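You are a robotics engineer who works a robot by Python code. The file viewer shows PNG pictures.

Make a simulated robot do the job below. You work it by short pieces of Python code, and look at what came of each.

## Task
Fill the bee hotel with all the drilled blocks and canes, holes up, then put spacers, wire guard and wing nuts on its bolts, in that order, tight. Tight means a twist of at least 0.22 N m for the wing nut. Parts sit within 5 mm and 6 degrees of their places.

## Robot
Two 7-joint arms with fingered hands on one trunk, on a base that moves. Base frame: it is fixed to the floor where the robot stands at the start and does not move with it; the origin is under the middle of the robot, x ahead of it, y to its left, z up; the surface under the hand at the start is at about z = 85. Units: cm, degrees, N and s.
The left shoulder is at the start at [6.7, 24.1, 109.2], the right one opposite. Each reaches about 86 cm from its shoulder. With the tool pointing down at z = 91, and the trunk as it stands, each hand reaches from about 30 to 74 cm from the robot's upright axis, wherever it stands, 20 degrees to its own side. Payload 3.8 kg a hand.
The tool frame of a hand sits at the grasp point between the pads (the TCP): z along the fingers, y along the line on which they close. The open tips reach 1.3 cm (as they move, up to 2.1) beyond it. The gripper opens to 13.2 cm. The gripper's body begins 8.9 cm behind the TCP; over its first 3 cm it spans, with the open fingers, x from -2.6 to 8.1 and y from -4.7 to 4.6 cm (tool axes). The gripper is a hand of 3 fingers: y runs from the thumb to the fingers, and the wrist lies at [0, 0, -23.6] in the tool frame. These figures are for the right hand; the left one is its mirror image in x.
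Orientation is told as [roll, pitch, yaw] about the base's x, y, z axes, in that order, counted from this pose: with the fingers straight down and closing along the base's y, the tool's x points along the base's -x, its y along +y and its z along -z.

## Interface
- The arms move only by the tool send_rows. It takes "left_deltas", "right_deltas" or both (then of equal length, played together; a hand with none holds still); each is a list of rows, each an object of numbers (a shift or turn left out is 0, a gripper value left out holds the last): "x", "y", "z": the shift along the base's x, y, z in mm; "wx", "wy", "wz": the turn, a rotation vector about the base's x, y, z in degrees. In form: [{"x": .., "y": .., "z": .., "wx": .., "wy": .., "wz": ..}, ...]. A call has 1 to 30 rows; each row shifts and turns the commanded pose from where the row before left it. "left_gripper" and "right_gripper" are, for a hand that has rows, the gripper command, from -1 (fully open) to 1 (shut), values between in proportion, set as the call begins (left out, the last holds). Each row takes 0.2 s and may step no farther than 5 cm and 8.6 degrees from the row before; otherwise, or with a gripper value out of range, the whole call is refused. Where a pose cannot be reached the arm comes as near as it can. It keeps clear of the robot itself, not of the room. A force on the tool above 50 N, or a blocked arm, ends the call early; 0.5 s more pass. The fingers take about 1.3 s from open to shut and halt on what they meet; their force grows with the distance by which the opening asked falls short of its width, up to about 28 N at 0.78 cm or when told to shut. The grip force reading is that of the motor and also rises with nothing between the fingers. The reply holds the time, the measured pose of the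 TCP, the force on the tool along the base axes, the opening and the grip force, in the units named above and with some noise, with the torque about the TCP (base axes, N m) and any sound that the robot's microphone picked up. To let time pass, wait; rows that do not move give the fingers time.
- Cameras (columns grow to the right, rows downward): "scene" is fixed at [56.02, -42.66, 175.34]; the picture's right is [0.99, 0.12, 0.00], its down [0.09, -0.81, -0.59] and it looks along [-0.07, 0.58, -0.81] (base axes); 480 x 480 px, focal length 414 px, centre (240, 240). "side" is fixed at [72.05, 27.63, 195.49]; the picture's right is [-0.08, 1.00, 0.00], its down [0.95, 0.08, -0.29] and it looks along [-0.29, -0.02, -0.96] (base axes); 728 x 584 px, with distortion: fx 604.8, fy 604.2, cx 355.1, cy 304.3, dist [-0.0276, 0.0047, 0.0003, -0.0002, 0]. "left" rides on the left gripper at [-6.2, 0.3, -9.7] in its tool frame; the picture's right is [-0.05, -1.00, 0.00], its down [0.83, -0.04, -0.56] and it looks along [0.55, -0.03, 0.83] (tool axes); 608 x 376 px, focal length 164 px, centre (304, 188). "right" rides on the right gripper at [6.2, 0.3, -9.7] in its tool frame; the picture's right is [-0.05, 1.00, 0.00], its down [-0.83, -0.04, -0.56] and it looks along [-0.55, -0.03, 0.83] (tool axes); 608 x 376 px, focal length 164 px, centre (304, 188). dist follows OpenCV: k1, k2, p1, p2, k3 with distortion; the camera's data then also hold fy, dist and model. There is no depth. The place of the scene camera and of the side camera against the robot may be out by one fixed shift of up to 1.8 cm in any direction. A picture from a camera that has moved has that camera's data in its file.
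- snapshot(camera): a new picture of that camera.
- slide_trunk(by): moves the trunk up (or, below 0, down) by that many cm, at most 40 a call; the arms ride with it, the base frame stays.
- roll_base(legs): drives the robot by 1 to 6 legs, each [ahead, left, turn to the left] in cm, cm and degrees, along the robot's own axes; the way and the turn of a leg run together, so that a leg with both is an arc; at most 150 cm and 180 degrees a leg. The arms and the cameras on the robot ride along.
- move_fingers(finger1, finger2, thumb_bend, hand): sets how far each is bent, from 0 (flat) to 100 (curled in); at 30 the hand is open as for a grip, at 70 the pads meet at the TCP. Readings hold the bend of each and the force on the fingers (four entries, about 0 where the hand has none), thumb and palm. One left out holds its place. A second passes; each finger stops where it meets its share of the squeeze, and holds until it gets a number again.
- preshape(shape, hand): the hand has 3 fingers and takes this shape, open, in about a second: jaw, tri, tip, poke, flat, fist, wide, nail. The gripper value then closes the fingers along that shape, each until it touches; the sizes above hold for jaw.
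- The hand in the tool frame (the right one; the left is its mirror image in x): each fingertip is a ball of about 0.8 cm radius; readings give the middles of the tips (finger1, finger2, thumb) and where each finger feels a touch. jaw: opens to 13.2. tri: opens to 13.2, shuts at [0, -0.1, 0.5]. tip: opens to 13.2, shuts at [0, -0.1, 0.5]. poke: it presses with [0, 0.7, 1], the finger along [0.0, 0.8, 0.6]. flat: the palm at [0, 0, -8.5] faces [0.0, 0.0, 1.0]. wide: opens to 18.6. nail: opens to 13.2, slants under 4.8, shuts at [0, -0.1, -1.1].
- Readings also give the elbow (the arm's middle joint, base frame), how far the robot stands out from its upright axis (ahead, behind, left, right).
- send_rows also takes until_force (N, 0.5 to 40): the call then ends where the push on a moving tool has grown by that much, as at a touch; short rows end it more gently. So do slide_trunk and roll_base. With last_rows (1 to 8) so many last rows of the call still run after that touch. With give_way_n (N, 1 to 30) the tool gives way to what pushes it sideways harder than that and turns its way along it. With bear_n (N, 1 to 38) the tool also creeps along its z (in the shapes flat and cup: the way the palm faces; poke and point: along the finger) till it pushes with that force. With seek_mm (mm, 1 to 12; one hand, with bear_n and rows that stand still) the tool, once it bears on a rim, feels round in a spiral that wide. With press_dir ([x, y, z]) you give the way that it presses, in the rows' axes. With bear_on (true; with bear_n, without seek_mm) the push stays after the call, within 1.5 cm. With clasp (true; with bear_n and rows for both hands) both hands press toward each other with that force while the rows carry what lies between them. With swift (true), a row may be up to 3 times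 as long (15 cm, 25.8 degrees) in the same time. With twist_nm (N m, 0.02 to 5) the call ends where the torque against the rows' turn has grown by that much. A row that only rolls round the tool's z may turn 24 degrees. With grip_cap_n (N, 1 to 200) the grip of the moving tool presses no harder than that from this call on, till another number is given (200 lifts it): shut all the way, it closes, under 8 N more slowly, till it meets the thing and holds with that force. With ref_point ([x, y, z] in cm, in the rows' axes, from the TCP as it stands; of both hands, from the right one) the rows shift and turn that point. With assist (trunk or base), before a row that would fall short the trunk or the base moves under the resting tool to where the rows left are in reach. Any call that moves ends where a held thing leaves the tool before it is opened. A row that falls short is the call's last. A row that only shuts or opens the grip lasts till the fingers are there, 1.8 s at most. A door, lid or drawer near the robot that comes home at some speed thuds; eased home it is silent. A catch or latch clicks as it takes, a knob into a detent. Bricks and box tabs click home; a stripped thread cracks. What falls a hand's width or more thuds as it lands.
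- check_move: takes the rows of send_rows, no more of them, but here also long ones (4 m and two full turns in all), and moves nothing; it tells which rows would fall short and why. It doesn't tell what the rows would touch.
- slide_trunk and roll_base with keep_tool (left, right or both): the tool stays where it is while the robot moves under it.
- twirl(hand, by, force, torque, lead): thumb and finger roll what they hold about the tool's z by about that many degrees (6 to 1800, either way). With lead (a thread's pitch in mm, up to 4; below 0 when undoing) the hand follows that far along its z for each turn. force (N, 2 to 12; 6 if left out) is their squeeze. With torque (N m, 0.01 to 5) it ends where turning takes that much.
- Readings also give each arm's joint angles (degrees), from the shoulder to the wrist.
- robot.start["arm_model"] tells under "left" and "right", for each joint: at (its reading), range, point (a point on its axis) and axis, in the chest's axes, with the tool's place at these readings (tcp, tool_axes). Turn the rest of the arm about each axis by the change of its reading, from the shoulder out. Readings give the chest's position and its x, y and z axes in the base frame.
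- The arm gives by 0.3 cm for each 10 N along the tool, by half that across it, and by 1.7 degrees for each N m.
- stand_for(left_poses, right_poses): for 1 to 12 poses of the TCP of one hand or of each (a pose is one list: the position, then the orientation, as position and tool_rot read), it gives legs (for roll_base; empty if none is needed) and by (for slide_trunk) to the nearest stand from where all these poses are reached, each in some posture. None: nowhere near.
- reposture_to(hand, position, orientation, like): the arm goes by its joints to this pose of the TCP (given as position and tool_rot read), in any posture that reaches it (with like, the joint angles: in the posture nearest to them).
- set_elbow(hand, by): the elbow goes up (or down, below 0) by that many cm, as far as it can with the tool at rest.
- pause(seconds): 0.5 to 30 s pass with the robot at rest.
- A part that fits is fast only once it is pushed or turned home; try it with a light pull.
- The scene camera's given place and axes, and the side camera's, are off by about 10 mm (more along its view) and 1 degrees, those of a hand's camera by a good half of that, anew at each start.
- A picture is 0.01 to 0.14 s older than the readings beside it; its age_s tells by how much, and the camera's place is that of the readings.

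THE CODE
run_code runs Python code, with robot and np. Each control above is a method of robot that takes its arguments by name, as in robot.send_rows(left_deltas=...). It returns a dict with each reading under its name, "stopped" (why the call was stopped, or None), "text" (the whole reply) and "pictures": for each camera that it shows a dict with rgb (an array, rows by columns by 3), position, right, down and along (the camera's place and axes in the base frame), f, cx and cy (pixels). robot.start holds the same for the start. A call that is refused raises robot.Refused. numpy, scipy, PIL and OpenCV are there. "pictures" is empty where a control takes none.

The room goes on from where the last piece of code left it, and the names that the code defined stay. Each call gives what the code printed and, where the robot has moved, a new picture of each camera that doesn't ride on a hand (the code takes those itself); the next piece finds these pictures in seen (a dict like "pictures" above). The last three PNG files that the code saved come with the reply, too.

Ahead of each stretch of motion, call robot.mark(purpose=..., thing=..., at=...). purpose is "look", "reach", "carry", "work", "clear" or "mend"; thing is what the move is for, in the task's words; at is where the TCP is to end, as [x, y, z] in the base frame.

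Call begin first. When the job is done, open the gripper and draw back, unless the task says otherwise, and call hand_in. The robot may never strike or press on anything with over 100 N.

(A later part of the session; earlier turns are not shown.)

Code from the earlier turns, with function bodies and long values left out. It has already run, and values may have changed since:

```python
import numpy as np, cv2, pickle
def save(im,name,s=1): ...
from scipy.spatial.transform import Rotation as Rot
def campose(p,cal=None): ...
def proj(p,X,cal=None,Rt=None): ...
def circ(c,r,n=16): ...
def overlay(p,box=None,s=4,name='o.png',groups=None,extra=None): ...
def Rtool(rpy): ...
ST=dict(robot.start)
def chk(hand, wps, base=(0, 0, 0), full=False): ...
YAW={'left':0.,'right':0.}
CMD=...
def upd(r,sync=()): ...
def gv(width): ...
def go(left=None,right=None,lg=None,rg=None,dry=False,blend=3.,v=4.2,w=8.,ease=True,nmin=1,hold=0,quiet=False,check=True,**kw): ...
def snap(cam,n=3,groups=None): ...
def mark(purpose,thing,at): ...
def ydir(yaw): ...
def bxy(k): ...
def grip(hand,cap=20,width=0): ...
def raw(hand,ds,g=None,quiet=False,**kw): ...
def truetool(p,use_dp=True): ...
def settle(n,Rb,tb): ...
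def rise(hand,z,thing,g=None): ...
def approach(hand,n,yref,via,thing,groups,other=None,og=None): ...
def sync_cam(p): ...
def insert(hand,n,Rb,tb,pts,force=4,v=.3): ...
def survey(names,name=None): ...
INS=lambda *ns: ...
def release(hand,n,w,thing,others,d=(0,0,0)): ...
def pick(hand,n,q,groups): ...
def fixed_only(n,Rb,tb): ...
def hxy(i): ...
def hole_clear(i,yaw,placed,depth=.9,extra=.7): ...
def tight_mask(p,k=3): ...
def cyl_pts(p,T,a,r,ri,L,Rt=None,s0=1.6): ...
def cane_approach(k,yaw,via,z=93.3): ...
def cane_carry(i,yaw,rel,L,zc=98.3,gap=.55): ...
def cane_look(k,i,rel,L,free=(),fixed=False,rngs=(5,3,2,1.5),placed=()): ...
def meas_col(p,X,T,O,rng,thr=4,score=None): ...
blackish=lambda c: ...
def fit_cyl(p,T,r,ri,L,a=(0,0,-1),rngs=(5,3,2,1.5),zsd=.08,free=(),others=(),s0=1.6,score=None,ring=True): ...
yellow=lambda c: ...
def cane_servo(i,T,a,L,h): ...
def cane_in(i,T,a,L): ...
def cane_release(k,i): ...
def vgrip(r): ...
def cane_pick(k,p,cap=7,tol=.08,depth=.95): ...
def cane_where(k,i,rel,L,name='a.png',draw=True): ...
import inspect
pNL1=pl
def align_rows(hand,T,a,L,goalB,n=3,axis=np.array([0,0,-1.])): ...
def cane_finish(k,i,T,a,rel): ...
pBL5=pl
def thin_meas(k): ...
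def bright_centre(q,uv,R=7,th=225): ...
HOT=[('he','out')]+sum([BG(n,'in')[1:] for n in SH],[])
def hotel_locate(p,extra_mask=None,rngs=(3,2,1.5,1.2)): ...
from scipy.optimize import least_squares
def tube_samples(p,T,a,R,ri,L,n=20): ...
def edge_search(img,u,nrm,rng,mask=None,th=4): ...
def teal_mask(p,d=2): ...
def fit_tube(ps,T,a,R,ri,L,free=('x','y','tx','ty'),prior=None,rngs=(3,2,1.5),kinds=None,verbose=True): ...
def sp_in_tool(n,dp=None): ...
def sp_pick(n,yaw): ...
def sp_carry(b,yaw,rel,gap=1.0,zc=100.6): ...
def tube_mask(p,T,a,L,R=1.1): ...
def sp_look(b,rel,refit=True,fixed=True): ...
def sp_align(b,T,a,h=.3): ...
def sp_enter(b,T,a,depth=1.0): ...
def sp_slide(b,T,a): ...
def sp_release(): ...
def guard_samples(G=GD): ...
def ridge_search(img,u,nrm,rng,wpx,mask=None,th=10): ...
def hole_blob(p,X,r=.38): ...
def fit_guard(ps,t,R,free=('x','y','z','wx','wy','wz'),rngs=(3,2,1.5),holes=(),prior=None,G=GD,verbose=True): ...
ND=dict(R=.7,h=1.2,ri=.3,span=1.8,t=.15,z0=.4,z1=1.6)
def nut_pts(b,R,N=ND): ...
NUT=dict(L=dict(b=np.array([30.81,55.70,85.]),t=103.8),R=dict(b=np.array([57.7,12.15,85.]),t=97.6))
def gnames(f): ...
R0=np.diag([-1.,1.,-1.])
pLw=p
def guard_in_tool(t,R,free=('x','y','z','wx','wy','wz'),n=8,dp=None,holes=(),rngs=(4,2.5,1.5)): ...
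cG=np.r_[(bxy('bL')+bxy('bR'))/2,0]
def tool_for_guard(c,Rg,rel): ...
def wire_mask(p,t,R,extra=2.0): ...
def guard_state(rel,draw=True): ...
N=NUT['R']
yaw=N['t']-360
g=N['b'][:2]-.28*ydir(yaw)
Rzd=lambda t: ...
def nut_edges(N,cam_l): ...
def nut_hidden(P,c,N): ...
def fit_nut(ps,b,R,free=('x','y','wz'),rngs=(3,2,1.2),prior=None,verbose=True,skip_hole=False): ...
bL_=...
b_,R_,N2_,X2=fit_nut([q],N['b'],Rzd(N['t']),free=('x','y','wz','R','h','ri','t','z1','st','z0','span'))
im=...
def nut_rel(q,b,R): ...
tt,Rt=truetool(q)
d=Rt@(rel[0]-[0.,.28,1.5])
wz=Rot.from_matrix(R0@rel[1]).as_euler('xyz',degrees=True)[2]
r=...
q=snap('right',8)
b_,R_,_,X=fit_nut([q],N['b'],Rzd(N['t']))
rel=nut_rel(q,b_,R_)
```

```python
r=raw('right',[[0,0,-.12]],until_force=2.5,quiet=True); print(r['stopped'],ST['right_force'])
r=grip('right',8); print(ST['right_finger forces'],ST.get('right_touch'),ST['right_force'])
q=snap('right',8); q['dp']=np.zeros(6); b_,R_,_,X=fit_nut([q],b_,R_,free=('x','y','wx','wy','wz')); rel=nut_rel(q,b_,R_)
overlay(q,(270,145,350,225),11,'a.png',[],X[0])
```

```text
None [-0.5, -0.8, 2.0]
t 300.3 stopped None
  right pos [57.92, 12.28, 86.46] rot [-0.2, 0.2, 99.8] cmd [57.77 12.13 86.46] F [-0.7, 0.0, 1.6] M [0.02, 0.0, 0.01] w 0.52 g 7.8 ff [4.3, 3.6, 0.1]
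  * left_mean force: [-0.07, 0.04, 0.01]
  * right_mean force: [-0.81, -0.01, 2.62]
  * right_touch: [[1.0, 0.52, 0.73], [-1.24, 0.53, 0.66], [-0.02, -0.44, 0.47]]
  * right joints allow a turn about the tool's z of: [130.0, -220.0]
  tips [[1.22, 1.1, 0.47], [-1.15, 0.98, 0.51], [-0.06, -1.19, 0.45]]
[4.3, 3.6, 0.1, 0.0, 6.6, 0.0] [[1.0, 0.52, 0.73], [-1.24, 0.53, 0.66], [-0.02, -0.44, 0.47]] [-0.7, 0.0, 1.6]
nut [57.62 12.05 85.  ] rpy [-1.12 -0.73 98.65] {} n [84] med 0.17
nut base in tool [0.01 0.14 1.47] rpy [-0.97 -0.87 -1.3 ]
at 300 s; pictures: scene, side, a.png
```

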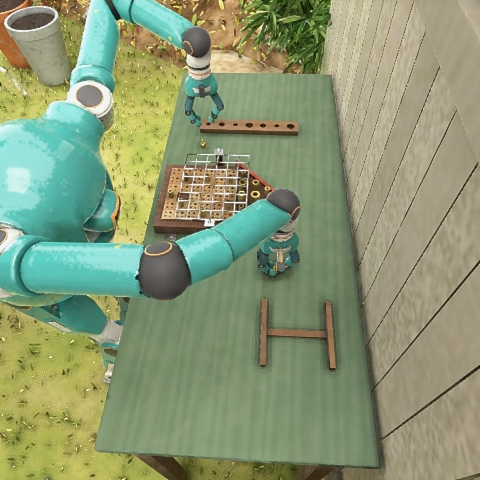

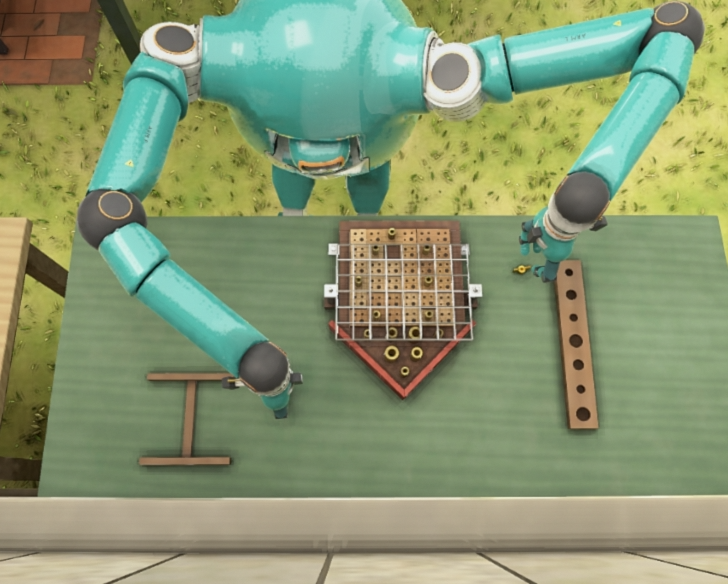

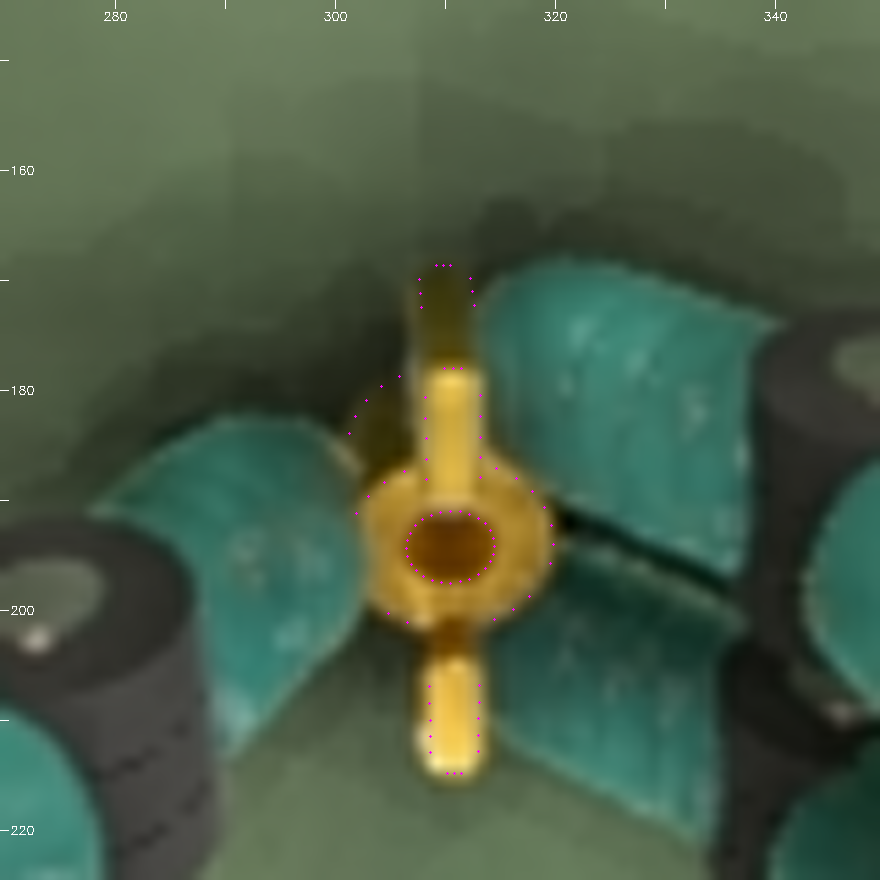

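```python
relN=rel; bR=bxy('bR'); bL=bxy('bL')
for y0 in (270,285,300,315,330,345):
    print(y0,chk('right',[[57.8,12.1,96,-260],[*bR,96.5,y0-360],[*bR,95.2,y0-360]]))
for y0,y1 in ((300,60),(300,20),(300,0),(300,-15),(300,-30),(300,-45),(300,-60)):
    print(y0,y1,chk('right',[[57.8,12.1,96,-260],[*bR,96.5,y0-360],[*bR,95.2,y0-360],[*bR,95.1,y1-360]]))
```

```text
270 ok
285 ok
300 ok
315 ok
330 ok
345 ok
300 60 ok
300 20 ok
300 0 ok
300 -15 ok
300 -30 right hand would fall short: row 4 (row 4: joint 1, 7 at its end (1 is at the shoulder); short by 0.1 cm and 3.0 degrees; another posture of the arm r
300 -45 right hand would fall short: row 4 (row 4: joint 1, 7 at its end (1 is at the shoulder); short by 0.2 cm and 17.0 degrees; another posture of the arm 
300 -60 right hand would fall short: row 4 (row 4: joint 1, 7 at its end (1 is at the shoulder); short by 0.1 cm and 34.0 degrees; another posture of the arm
at 300 s; pictures: scene, side
```

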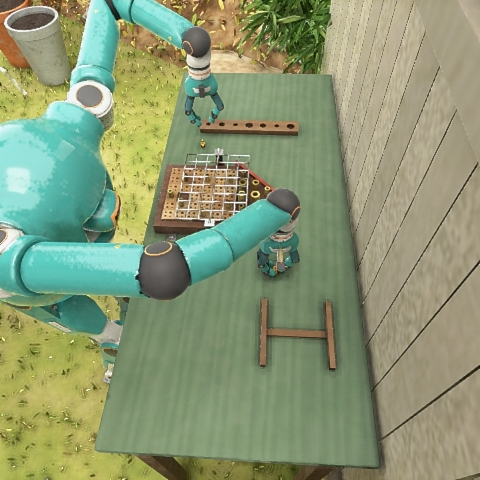

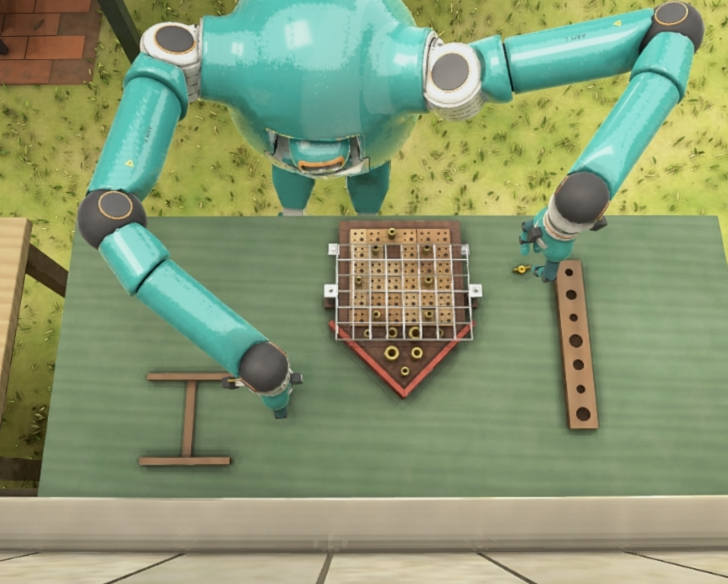

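```python
yaw=330-360; Rt=Rtool([0,0,yaw]); g=np.r_[bR,93.7+1.1]-Rt@relN[0]; mark('carry','wing nut',[g[0],g[1],95.1])
p0=CMD['right']['p']
wps=[[p0[0],p0[1],89.5,-260],[p0[0]-3,p0[1]+1,95.5,-225],[g[0]+2,g[1]-1,97.6,-60],[g[0],g[1],97.3,yaw],[*g,yaw]]
t=go(right=wps,dry=True,v=3.2,w=15,blend=2); assert t.startswith('every')
r=go(right=wps,v=3.2,w=15,blend=2,swift=True); assert not r['stopped']
print(ST['right_finger forces'],ST['right_fingertips'],ST['right_joint angles'])
q=snap('right',8); overlay(q,(0,0,608,376),2,'b.png',HOT)
```

```text
19 rows every row is in reach
right fingertips at the last pose, as now bent (base frame): [[39.5, 21.2, 95.7], [41.5, 19.9, 95.7], [39.4, 18.7, 95.8]]
t 304.5 stopped None
  right pos [39.9, 19.6, 96.14] rot [-0.5, 0.2, -30.0] cmd [39.85 19.59 96.27] F [-0.1, 0.0, -0.1] M [0.02, -0.01, 0.03] w 0.53 g 7.9 ff [3.7, 3.3, 0.0]
  * right_touch: [[0.91, 0.44, 0.54], [-1.1, 0.45, 0.51], [0.05, -0.41, 0.39]]
  * right joints allow a turn about the tool's z of: [350.0, -20.0]
[3.7, 3.3, 0.0, 0.0, 7.1, 0.0] [[1.22, 1.1, 0.47], [-1.15, 0.98, 0.51], [-0.06, -1.19, 0.45]] [123.4, 35.6, -73.7, 102.4, -76.3, 91.2, -145.8]
at 305 s; pictures: scene, side, b.png
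```

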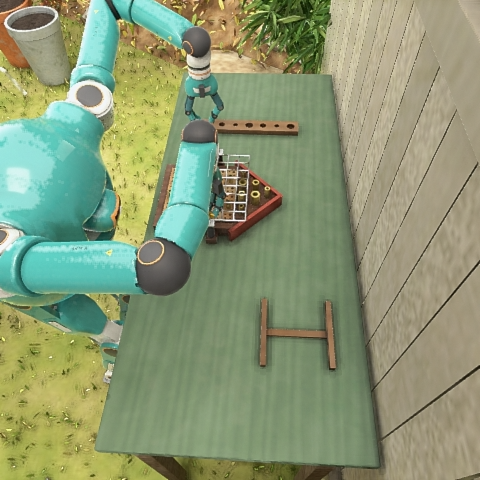

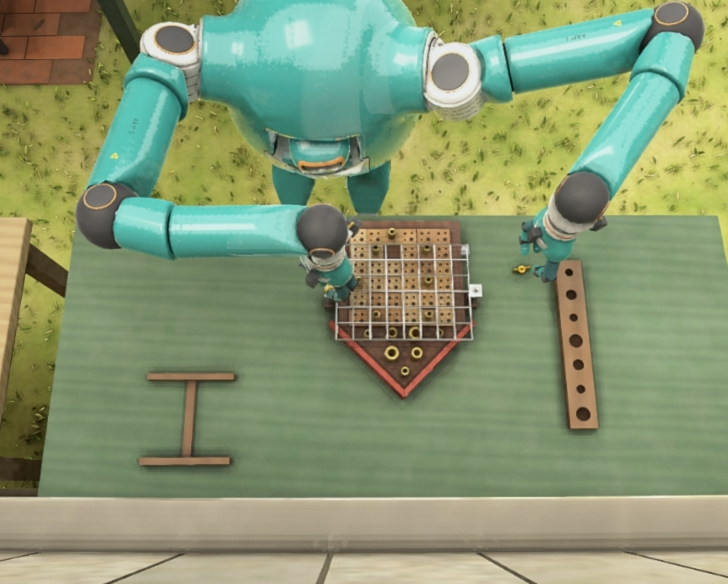

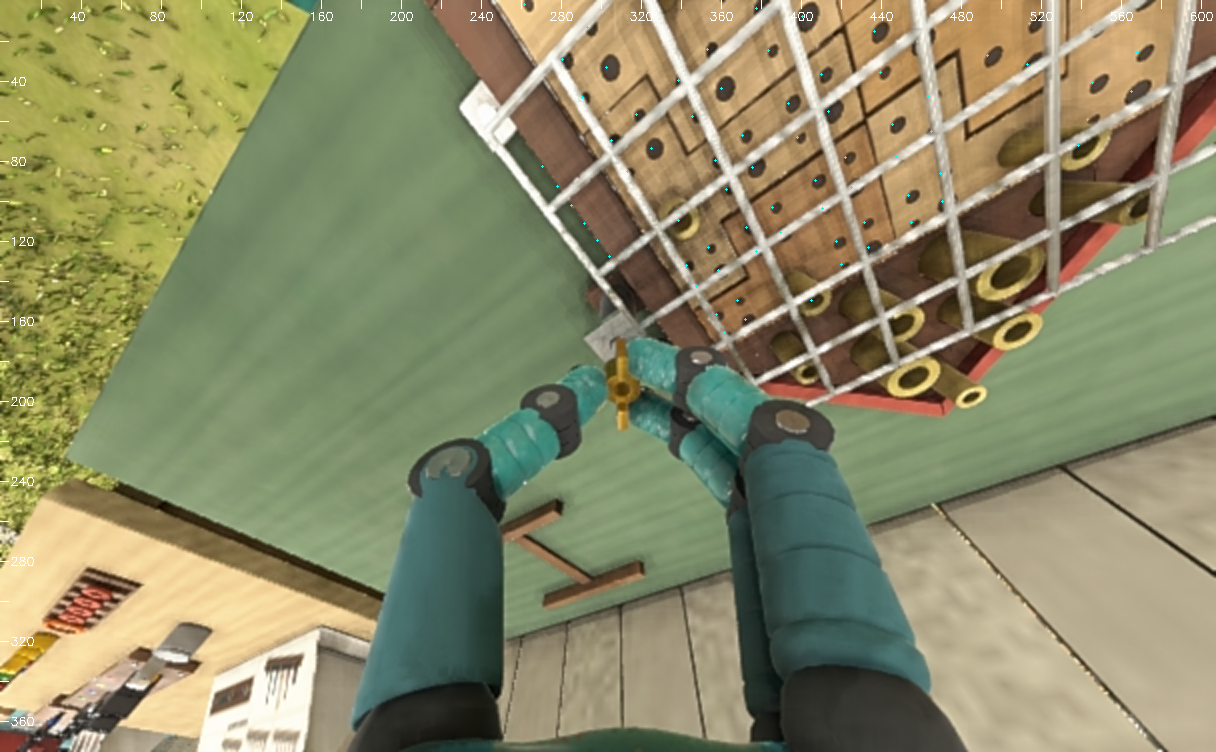

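```python
tGf=np.r_[cG[:2],92.33]; RGf=Rzd(94.2)
def nut_state(hand,b,rel,refit=True,box=(270,135,350,225),show=True,skip_hole=False,name='a.png'):
    q=snap(hand,8); q['dp']=np.zeros(6); hotel_locate(q,wire_mask(q,tGf,RGf),rngs=(5,3,2,1.5,1.2)); tt,Rt=truetool(q); b_=tt+Rt@rel[0]; R_=Rt@rel[1]; X=[np.zeros((0,3))]
    if refit:
        b_,R_,_,X=fit_nut([q],b_,R_,free=('x','y','z','wx','wy','wz'),prior=dict(z=.01,wx=3,wy=3),verbose=False,skip_hole=skip_hole); rel=nut_rel(q,b_,R_)
    ax=R_[:,2]; print('tool',tt,'| nut base off bolt',b_[:2]-bxy(b),'height',round(b_[2]-93.7,2),'axis tilt',np.degrees(ax[:2]))
    im=overlay(q,box,9,None,[],np.vstack([X[0],np.c_[circ(bxy(b),.3)[0],np.full(16,93.7)]]))
    if show: save(im,name)
    return q,b_,R_,rel,im
q,b_,R_,relN,im=nut_state('right','bR',relN)
l=snap('left',8); l['dp']=pLw['dp'].copy(); keep=dict(CMD['left']); hotel_locate(l,wire_mask(l,tGf,RGf,1.5)); CMD['left']=keep; d_=snap('side',6)
ims=[im]
for x in(l,d_):
    u=proj(x,b_).round().astype(int); ims.append(overlay(x,(u[0]-15,u[1]-22,u[0]+15,u[1]+23),18,None,[],np.vstack([nut_pts(b_,R_)[::3],[[*bR,93.7]]])))
save(np.hstack(ims),'a.png')
```

```text
located dp [-0.1  -0.07 -0.08 -0.15  0.01  0.08] n 64 med 0.12
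nut base in tool [0.02 0.15 1.46] rpy [-0.92 -0.39 -0.8 ]
tool [39.95 19.62 96.23] | nut base off bolt [0.09 0.03] height 1.07 axis tilt [0.48 1.47]
located dp [ 0.19  0.1   0.01 -0.01 -0.09  0.13] n 50 med 0.07
at 305 s; pictures: a.png
```

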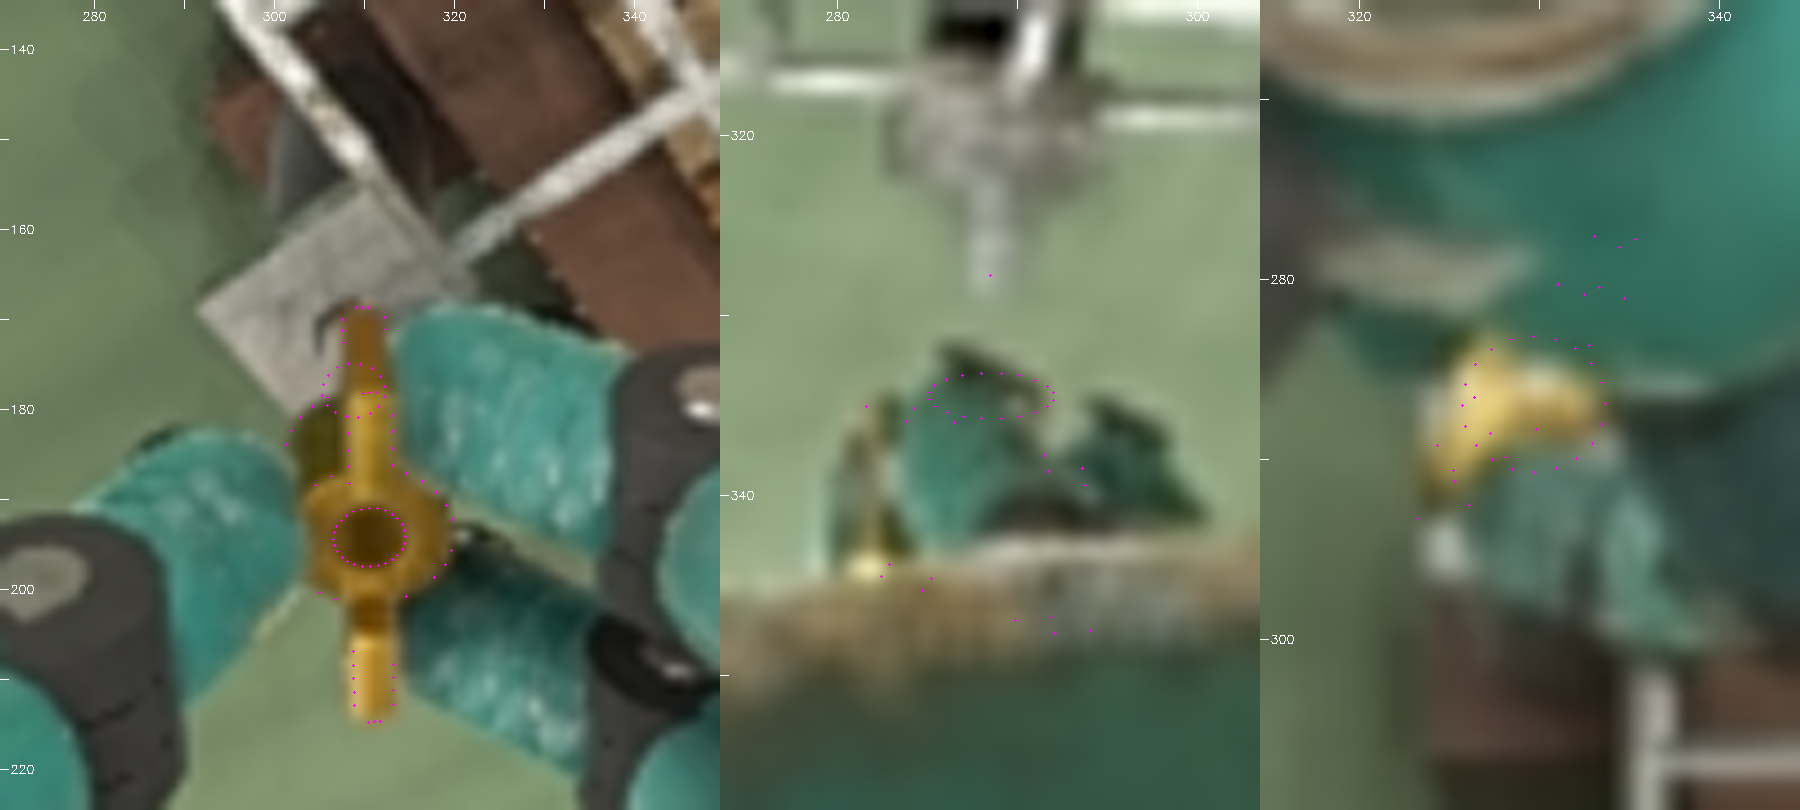

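```python
def level_vec(hand):
    z=CMD[hand]['R'][:,2]; return np.degrees(np.cross(z,[0,0,-1.]))
w=level_vec('right'); d=bR-b_[:2]; h=b_[2]-93.7; print(w,d,h)
r=raw('right',[[*(d*.6),-(h-.25)*.3,*(w*.6)],[*(d*.4),-(h-.25)*.4,*(w*.4)],[0,0,-(h-.25)*.3]],until_force=2,quiet=True); assert not r['stopped']
q,b_,R_,relN,im1=nut_state('right','bR',relN)
d=bR-b_[:2]; h=b_[2]-93.7; assert np.linalg.norm(d)<.2
r=raw('right',[[*(d*.7),-.05],[*(d*.3),-.08]]+[[0,0,-.1]]*6,until_force=2)
q,b_,R_,relN2,im2=nut_state('right','bR',relN); save(np.hstack([im1,im2]),'a.png')
```

```text
[ 0.47 -0.35  0.  ] [-0.09 -0.03] 1.0657932935231287
located dp [-0.07 -0.07  0.08 -0.07  0.03 -0.08] n 68 med 0.1
nut base in tool [0.02 0.16 1.46] rpy [-0.32 -0.15 -0.96]
tool [39.84 19.67 95.37] | nut base off bolt [-0.   0.1] height 0.2 axis tilt [-0.02  0.21]
t 307.3 stopped stopped in row 6 (right hand): the force on the tool changed by as much as was asked; the commanded pose now lies on the row's line, as far along as the tool got
  right pos [39.96, 19.48, 95.04] rot [0.2, 0.1, -29.9] cmd [39.96 19.48 95.04] F [0.4, 0.5, -0.2] M [0.01, 0.01, -0.02] w 0.53 g 8.5 ff [4.1, 3.5, 0.1]
  * right_touch: [[0.98, 0.53, 0.5], [-1.14, 0.38, 0.47], [0.05, -0.36, 0.45]]
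  * right joints allow a turn about the tool's z of: [350.0, -20.0]
  * stopped in row 6 (right hand): the force on the tool changed by as much as was asked; the commanded pose now lies on the row's line, as far along as the tool got
  tips [[1.15, 0.98, 0.51], [-1.15, 0.98, 0.51], [-0.06, -1.19, 0.45]] [69.0, 69.0, 68.0] [4.1, 3.5, 0.1, 0.0, 6.7, 0.0]
located dp [-0.08  0.01  0.13  0.01  0.01 -0.02] n 58 med 0.09
nut base in tool [0.01 0.21 1.46] rpy [ 1.99  0.01 -0.33]
tool [39.91 19.49 95.09] | nut base off bolt [ 0.09 -0.04] height -0.08 axis tilt [-1.04 -1.89]
at 307 s; pictures: scene, side, a.png
```

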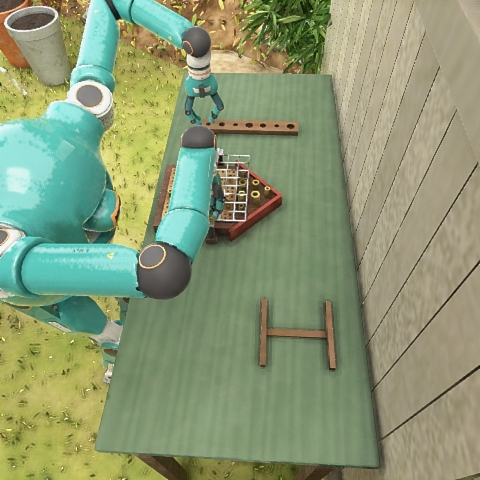

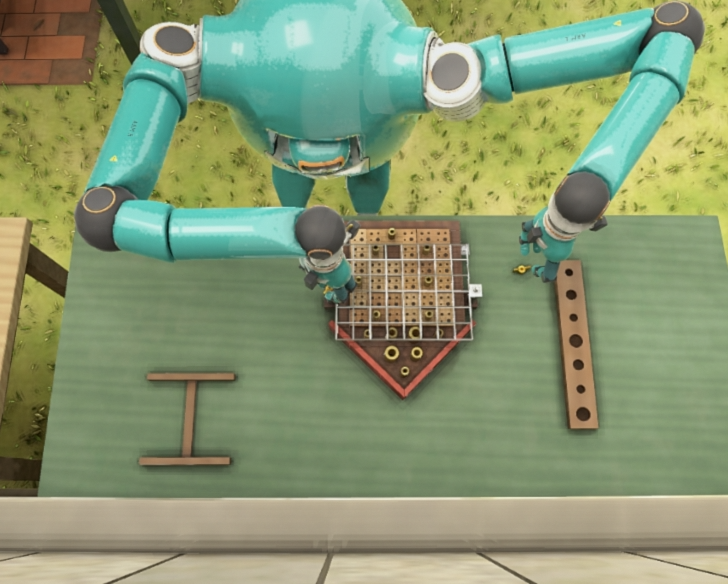

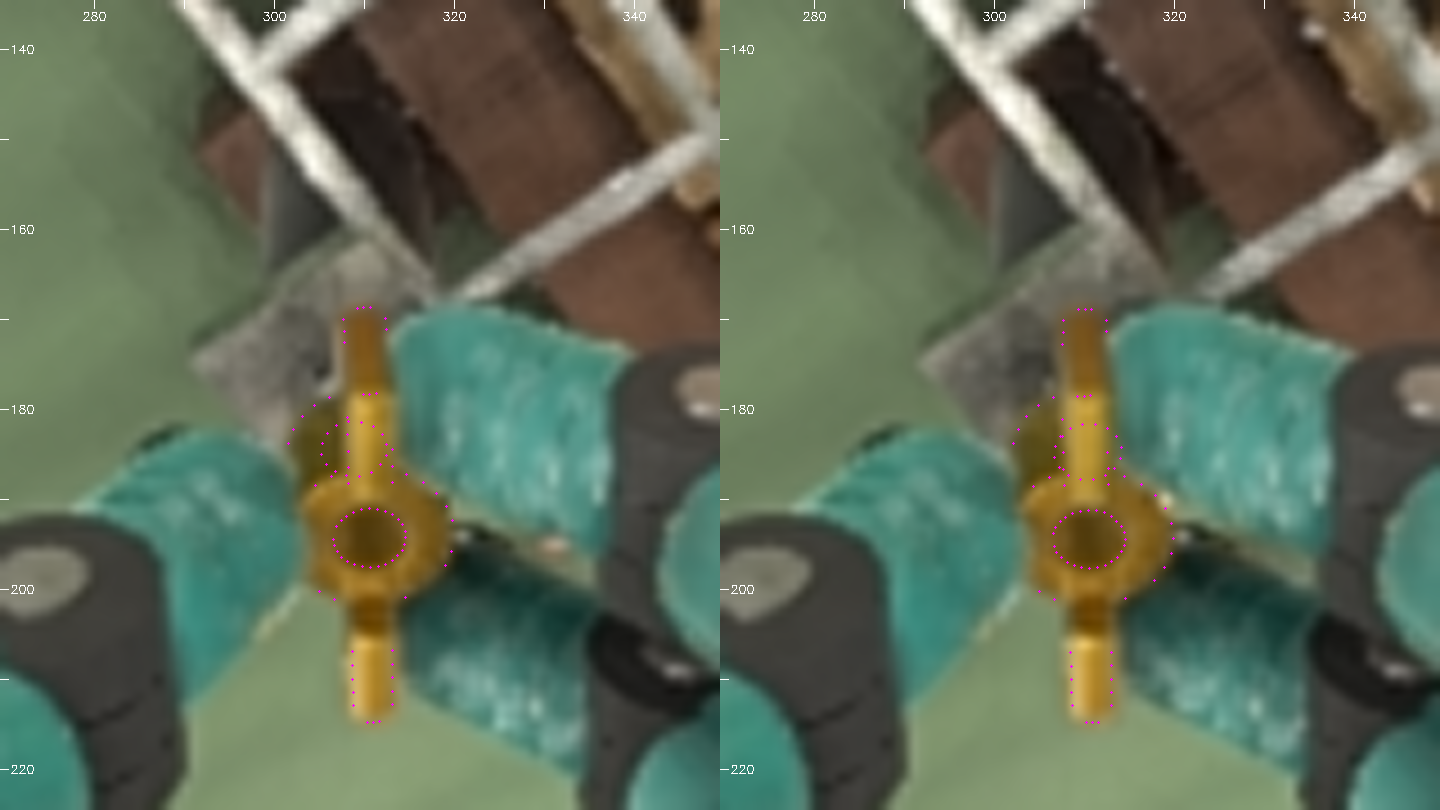

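```python
def spin(hand,deg,step,centre_tool,first=None,g=None,quiet=False,**kw):
    n=int(np.ceil(abs(deg)/step)); ref=CMD[hand]['R']@np.r_[centre_tool[:2],0]; rows=[]
    if first is not None: rows.append(dict(x=float(first[0]*10),y=float(first[1]*10),z=float(first[2]*10)))
    rows+=[dict(wz=float(deg/n))]*n; a={hand+'_deltas':rows}
    if g is not None: a[hand+'_gripper']=g
    y0=YAW[hand]; r=robot.send_rows(**a,ref_point=[float(x) for x in ref],**kw); YAW[hand]=y0+deg; upd(r,sync=[hand])
    print('t',r['clock'],r['stopped'],'| pos',r[hand+'_position'],'rot',r[hand+'_tool_rot'],'F',r[hand+'_force'],'M',r[hand+'_moment'],'ff',r[hand+'_finger forces'],'w',r[hand+'_width'])
    extra=[l for l in r['text'].split('\n') if not l.startswith(('left','right','clock','trunk','robot','stands','chest'))]
    if extra: print(extra)
    return r
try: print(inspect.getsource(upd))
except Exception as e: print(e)
mark('work','wing nut',[*bR,94.0])
tt,Rt=truetool(q); d=bR-(tt+Rt@relN[0])[:2]; print(d)
r=spin('right',-180,12,relN[0],first=[*d,0],bear_n=2.5,twist_nm=.12); print(YAW)
q,b_,R_,relN2,im2=nut_state('right','bR',relN)
```

```text
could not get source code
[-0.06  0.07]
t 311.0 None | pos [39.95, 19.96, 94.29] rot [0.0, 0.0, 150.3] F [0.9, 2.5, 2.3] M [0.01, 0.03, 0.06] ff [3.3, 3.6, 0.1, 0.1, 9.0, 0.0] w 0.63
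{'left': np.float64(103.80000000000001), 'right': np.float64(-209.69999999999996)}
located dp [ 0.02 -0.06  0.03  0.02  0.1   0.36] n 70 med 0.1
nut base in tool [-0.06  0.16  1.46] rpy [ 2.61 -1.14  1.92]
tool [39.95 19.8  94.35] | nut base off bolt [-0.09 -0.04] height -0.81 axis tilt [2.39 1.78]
at 311 s; pictures: scene, side, a.png
```

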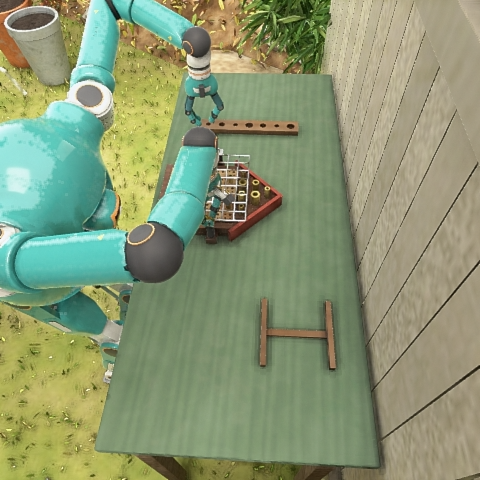

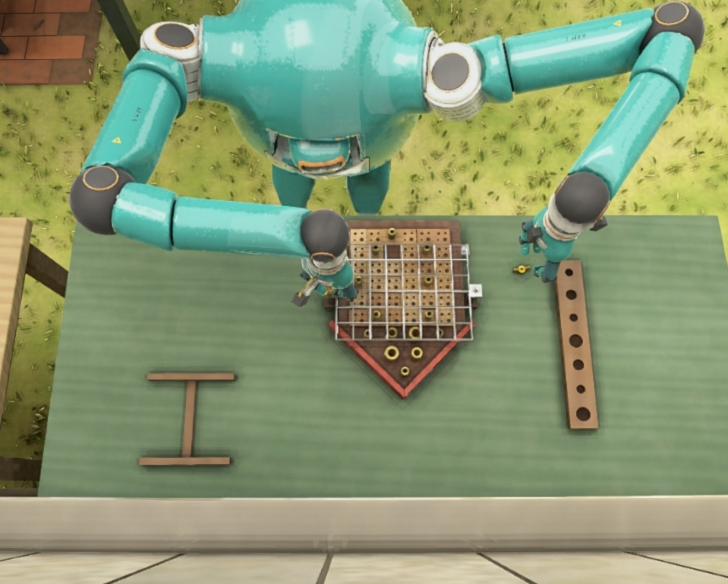

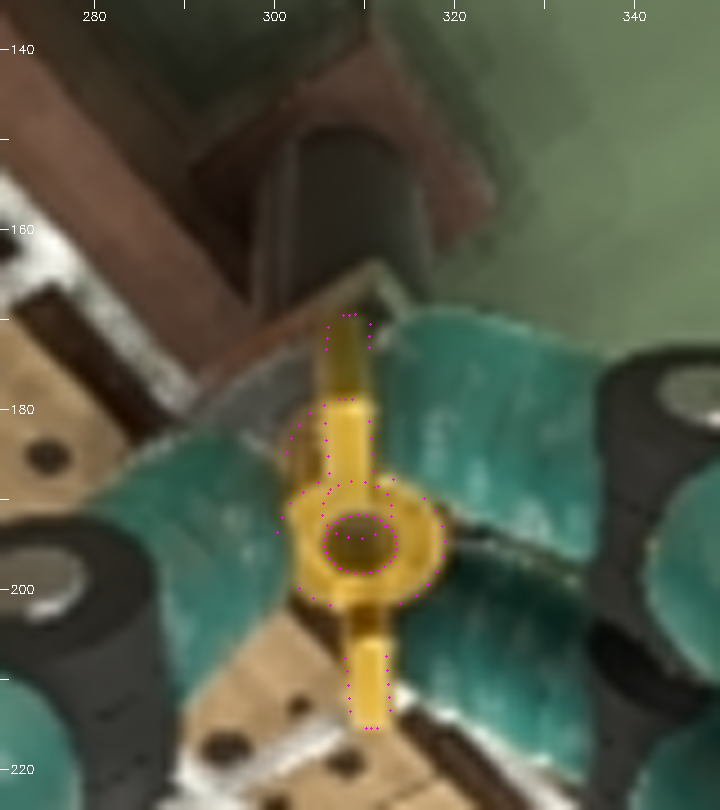

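```python
z0=truetool(q)[0][2]
r=spin('right',-160,16,relN[0],first=[.01,.04,0],bear_n=2.5,twist_nm=.12); print(YAW)
q,b_,R_,relN2,im2=nut_state('right','bR',relN2); print('sank',z0-truetool(q)[0][2],ST['right_joint angles'])
```

```text
t 313.7 None | pos [39.91, 19.59, 94.26] rot [0.1, 0.3, -10.2] F [0.5, 1.1, 0.4] M [0.0, 0.0, -0.02] ff [3.7, 4.8, 0.0, 0.1, 6.3, 0.1] w 0.55
{'left': np.float64(103.80000000000001), 'right': np.float64(-370.19999999999993)}
located dp [-0.06  0.04  0.06 -0.08 -0.12  0.15] n 89 med 0.09
nut base in tool [-0.2   0.16  1.46] rpy [-0.67 -2.34  3.34]
tool [39.86 19.56 94.27] | nut base off bolt [ 0.18 -0.04] height -0.89 axis tilt [-2.24  0.79]
sank 0.07985383038730731 [158.8, 30.4, -120.5, 103.6, -42.3, 52.8, 173.8]
at 314 s; pictures: scene, side, a.png
```

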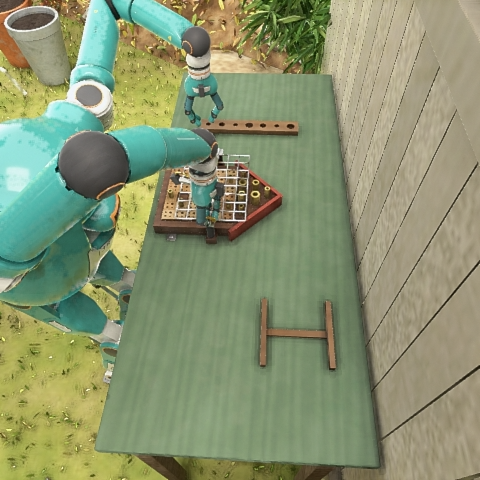

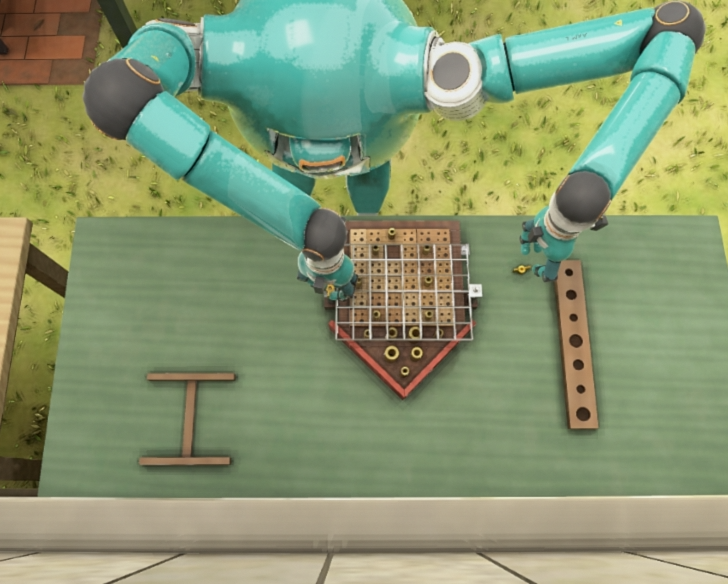

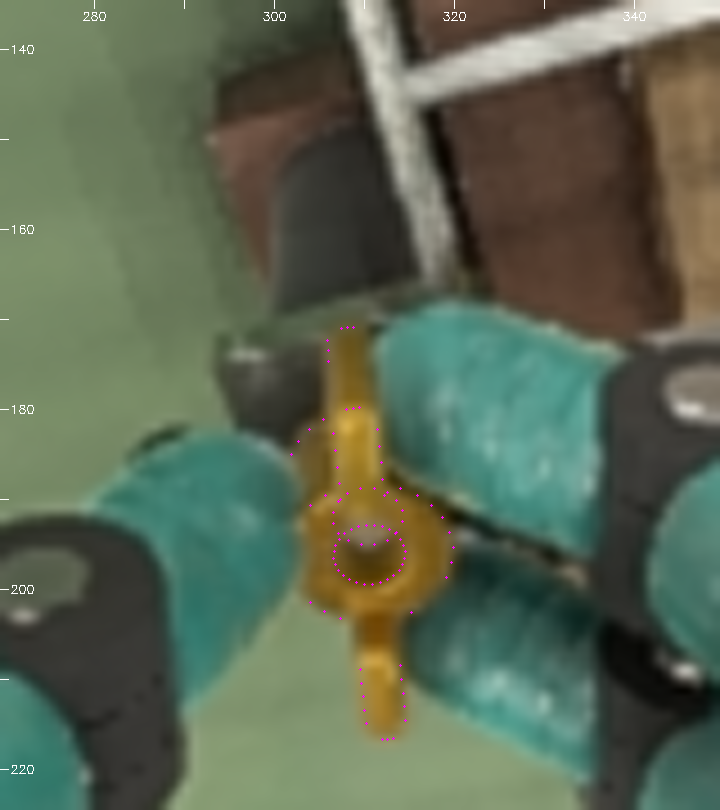

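```python
def nut_on_bolt(q,b,z,yaw,free=('z','wz'),rngs=(3,2,1.2)):
    b_,R_,_,X=fit_nut([q],np.r_[bxy(b),z],Rzd(yaw),free=free,prior=dict(x=.03,y=.03,z=.5),rngs=rngs,skip_hole=True); tt,Rt=truetool(q); print('  in tool',Rt.T@(b_-tt)); return b_,Rot.from_matrix(R_).as_euler('xyz',degrees=True)[2],X[0]
bN,yN,X=nut_on_bolt(q,'bR',92.95,-7,free=('x','y','z','wz'))
s_=snap('scene',8); d_=snap('side',8); l=snap('left',8); l['dp']=pLw['dp'].copy(); keep=dict(CMD['left']); hotel_locate(l,wire_mask(l,tGf,RGf,1.5)); CMD['left']=keep
ims=[overlay(q,(285,155,335,225),11,None,[],X)]
for x in(l,s_):
    u=proj(x,bN).round().astype(int); ims.append(overlay(x,(u[0]-15,u[1]-20,u[0]+15,u[1]+23),18,None,[],np.vstack([nut_pts(bN,Rzd(yN))[::3]]))[:770])
save(np.hstack(ims),'a.png')
```

```text
nut [39.91 19.72 92.97] rpy [ 0.    0.   -6.87] {} n [49] med 0.2
  in tool [-0.02  0.17  1.3 ]
located dp [ 0.11  0.14  0.03  0.02 -0.08  0.13] n 52 med 0.1
at 314 s; pictures: a.png
```

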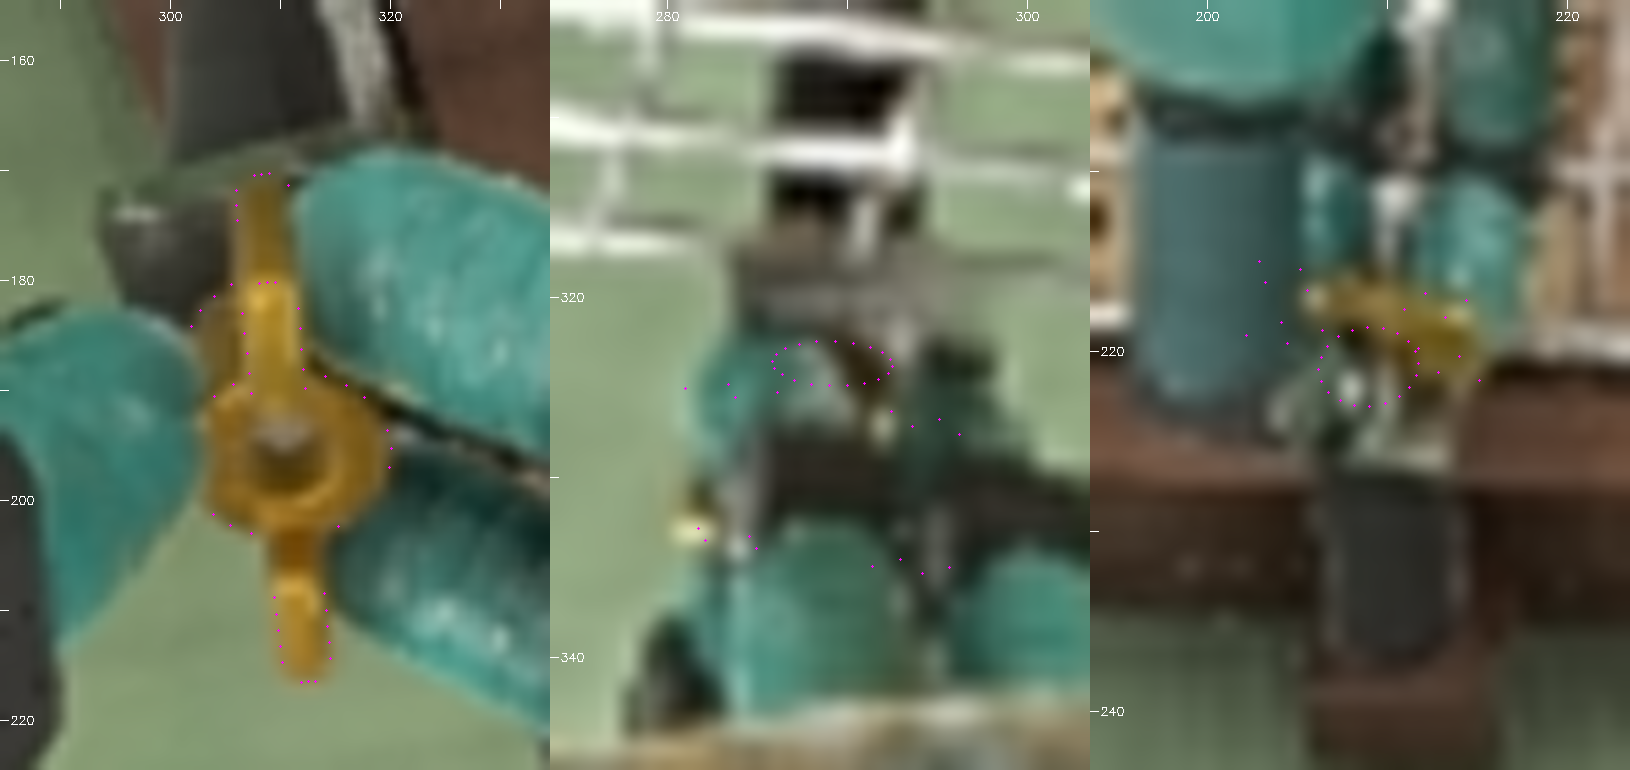

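```python
NY=dict(right=-366.9); NZ=dict(right=92.97); BOLT=dict(right='bR',left='bL'); NC=np.array([0,.17,0])
def back_rows(hand,yaw1,z1):
    p=CMD[hand]['p']; Rt=CMD[hand]['R']; deg=yaw1-YAW[hand]; c=(p+Rt@NC)[:2]; d=np.r_[bxy(BOLT[hand])-c,z1-p[2]]; w=level_vec(hand)
    n=int(np.ceil((abs(deg)-7)/23.5)); sg=np.sign(deg)
    rows=[dict(x=0.),dict(x=float(d[0]*10),y=float(d[1]*10),z=float(d[2]*10),wx=float(w[0]),wy=float(w[1]),wz=float(7*sg))]+[dict(wz=float((deg-7*sg)/n))]*n
    return rows,Rt@NC,deg
def show_r(r,hands):
    print('t',r['clock'],r['stopped'])
    for hand in hands: print('  ',hand,'pos',r[hand+'_position'],'rot',r[hand+'_tool_rot'],'F',r[hand+'_force'],'M',r[hand+'_moment'],'ff',r[hand+'_finger forces'],'w',r[hand+'_width'])
    extra=[l for l in r['text'].split('\n') if not l.startswith(('left','right','clock','trunk','robot','stands','chest'))]
    if extra: print('  ',extra)
def wind_back(hand,yaw1,z1):
    rows,ref,deg=back_rows(hand,yaw1,z1); y0=YAW[hand]
    r=robot.send_rows(**{hand+'_deltas':rows,hand+'_gripper':gv(4.3)},ref_point=[float(ref[0]),float(ref[1]),0.]); YAW[hand]=y0+deg; upd(r,sync=[hand]); show_r(r,[hand]); return r
def nut_look(hand,draw=True,z=None):
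    q=snap(hand,6); q['dp']=np.zeros(6); hotel_locate(q,wire_mask(q,tGf,RGf),rngs=(5,3,2,1.5,1.2))
    yq=Rot.from_matrix(truetool(q)[1]@R0).as_euler('xyz',degrees=True)[2]; YAW[hand]+=(yq-YAW[hand]+180)%360-180
    b_,y_,X=nut_on_bolt(q,BOLT[hand],z or NZ[hand],yq,free=('x','y','z','wz'),rngs=(4,2,1.2)); NZ[hand]=b_[2]; NY[hand]=YAW[hand]+(y_-YAW[hand]+90)%180-90
    im=overlay(q,(265,145,350,230),8,None,[],X)
    if draw: save(im,'a.png')
    return q,im
mark('work','wing nut',[*bR,94.3])
r=wind_back('right',NY['right']+180,94.35); assert not r['stopped']
q,im=nut_look('right'); print(YAW,NY,NZ,ST['right_joint angles'])
```

```text
t 317.2 None
   right pos [40.02, 19.79, 94.17] rot [0.3, 0.1, 173.5] F [0.3, 0.1, 0.8] M [-0.04, 0.01, 0.01] ff [0.0, 0.1, 0.0, 0.0, 0.1, 0.1] w 4.26
located dp [ 0.03 -0.13  0.08  0.06  0.07 -0.09] n 76 med 0.1
nut [40.   19.7  93.02] rpy [  0.     0.   173.05] {} n [66] med 0.23
  in tool [-0.03 -0.    1.23]
{'left': np.float64(103.80000000000001), 'right': np.float64(-186.6308364579769)} {'right': np.float64(-186.95250159351713)} {'right': np.float64(93.0155397398834)} [134.6, 36.3, -91.2, 103.3, -68.8, 75.6, 7.5]
at 317 s; pictures: scene, side, a.png
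```

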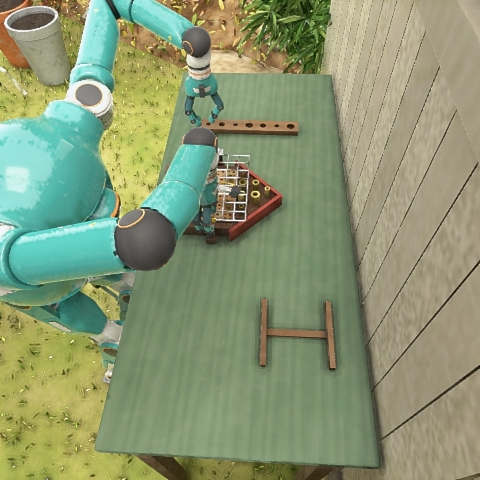

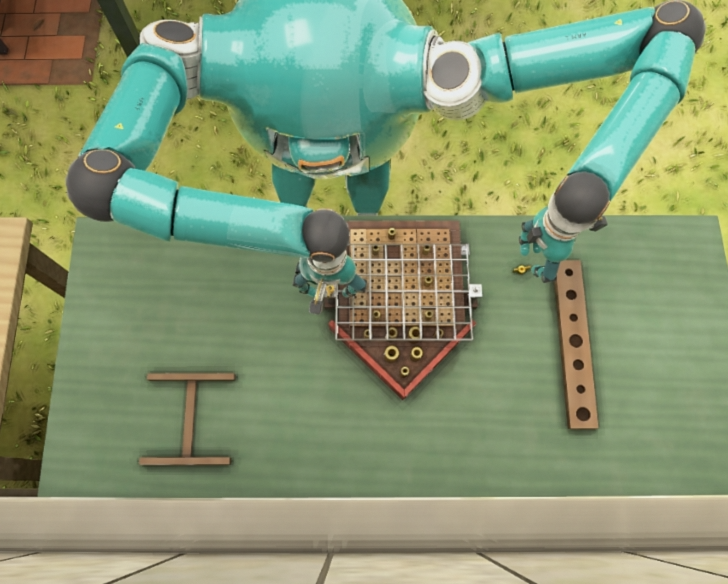

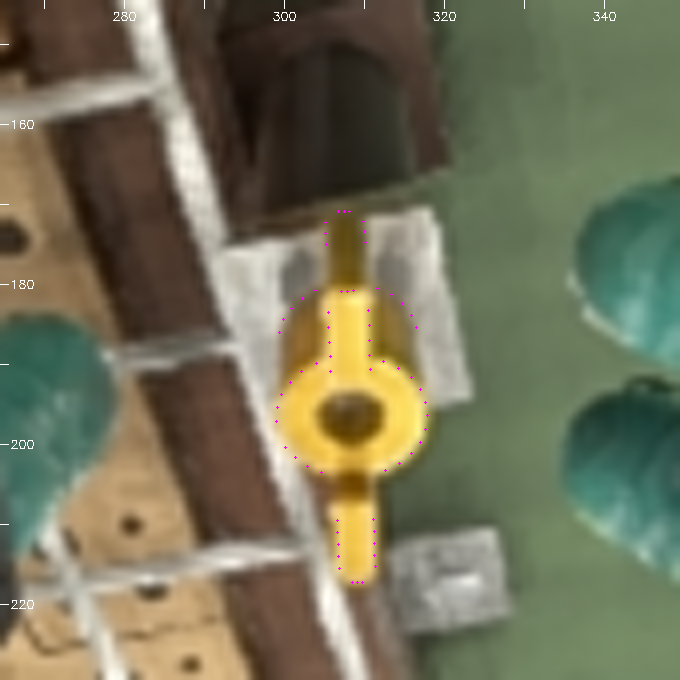

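```python
def fwd_rows(hand,deg,z1,step=23.5,pitch=.1):
    p=CMD[hand]['p']; Rt=CMD[hand]['R']; c=(p+Rt@NC)[:2]; d=np.r_[bxy(BOLT[hand])-c,z1-p[2]]; n=int(np.ceil(abs(deg)/step)); dy=NY[hand]-YAW[hand]
    rows=[dict(x=float(d[0]*10),y=float(d[1]*10),z=float(d[2]*10),wz=float(np.clip(dy,-8,8))),dict(x=0.)]+[dict(wz=float(deg/n))]*n
    return rows,Rt@NC,deg+np.clip(dy,-8,8)
def stroke(hand,deg,z1,step=23.5,twist=.12,cap=10):
    rows,ref,dg=fwd_rows(hand,deg,z1,step); y0=YAW[hand]; rows=rows[:1]+[dict(x=0.)]*2+rows[2:]
    r=robot.send_rows(**{hand+'_deltas':rows,hand+'_gripper':1},ref_point=[float(ref[0]),float(ref[1]),0.],twist_nm=twist,grip_cap_n=cap)
    YAW[hand]=y0+dg/2; yq=r[hand+'_tool_rot'][2]; YAW[hand]+=(yq-YAW[hand]+180)%360-180; upd(r,sync=[hand]); show_r(r,[hand]); return r
def nut_look(hand,draw=True,z=None):
    q=snap(hand,6); q['dp']=np.zeros(6); hotel_locate(q,wire_mask(q,tGf,RGf),rngs=(5,3,2,1.5,1.2))
    yq=Rot.from_matrix(truetool(q)[1]@R0).as_euler('xyz',degrees=True)[2]; YAW[hand]+=(yq-YAW[hand]+180)%360-180
    b_,y_,X=nut_on_bolt(q,BOLT[hand],z or NZ[hand],yq,free=('z','wz'),rngs=(4,2,1.2)); NZ[hand]=b_[2]; NY[hand]=YAW[hand]+(y_-YAW[hand]+90)%180-90
    im=overlay(q,(265,145,350,230),8,None,[],X)
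    if draw: save(im,'a.png')
    return q,im
q,im1=nut_look('right')
r=stroke('right',-150,94.3)
q,im2=nut_look('right'); print(YAW,NY,NZ,ST['right_joint angles']); save(np.hstack([im1,im2]),'a.png')
```

```text
located dp [ 0.03 -0.13  0.08  0.06  0.07 -0.09] n 76 med 0.1
nut [39.91 19.72 92.9 ] rpy [  0.     0.   172.67] {} n [63] med 0.27
  in tool [-0.12 -0.01  1.35]
t 320.1 None
   right pos [39.95, 19.77, 94.24] rot [0.0, 0.2, 22.8] F [2.7, 0.8, -0.6] M [0.01, 0.0, 0.05] ff [3.2, 5.4, 0.0, 0.0, 8.7, 0.0] w 0.92
located dp [ 0.02 -0.02  0.03 -0.02 -0.07 -0.13] n 116 med 0.1
nut [39.91 19.72 92.93] rpy [ 0.    0.   17.09] {} n [36] med 0.73
  in tool [ 0.05 -0.05  1.4 ]
{'left': np.float64(103.80000000000001), 'right': np.float64(-337.24932569642993)} {'right': np.float64(-342.9124997458537)} {'right': np.float64(92.9261931954514)} [153.6, 32.6, -113.8, 103.2, -49.7, 57.8, 146.4]
at 320 s; pictures: scene, side, a.png
```

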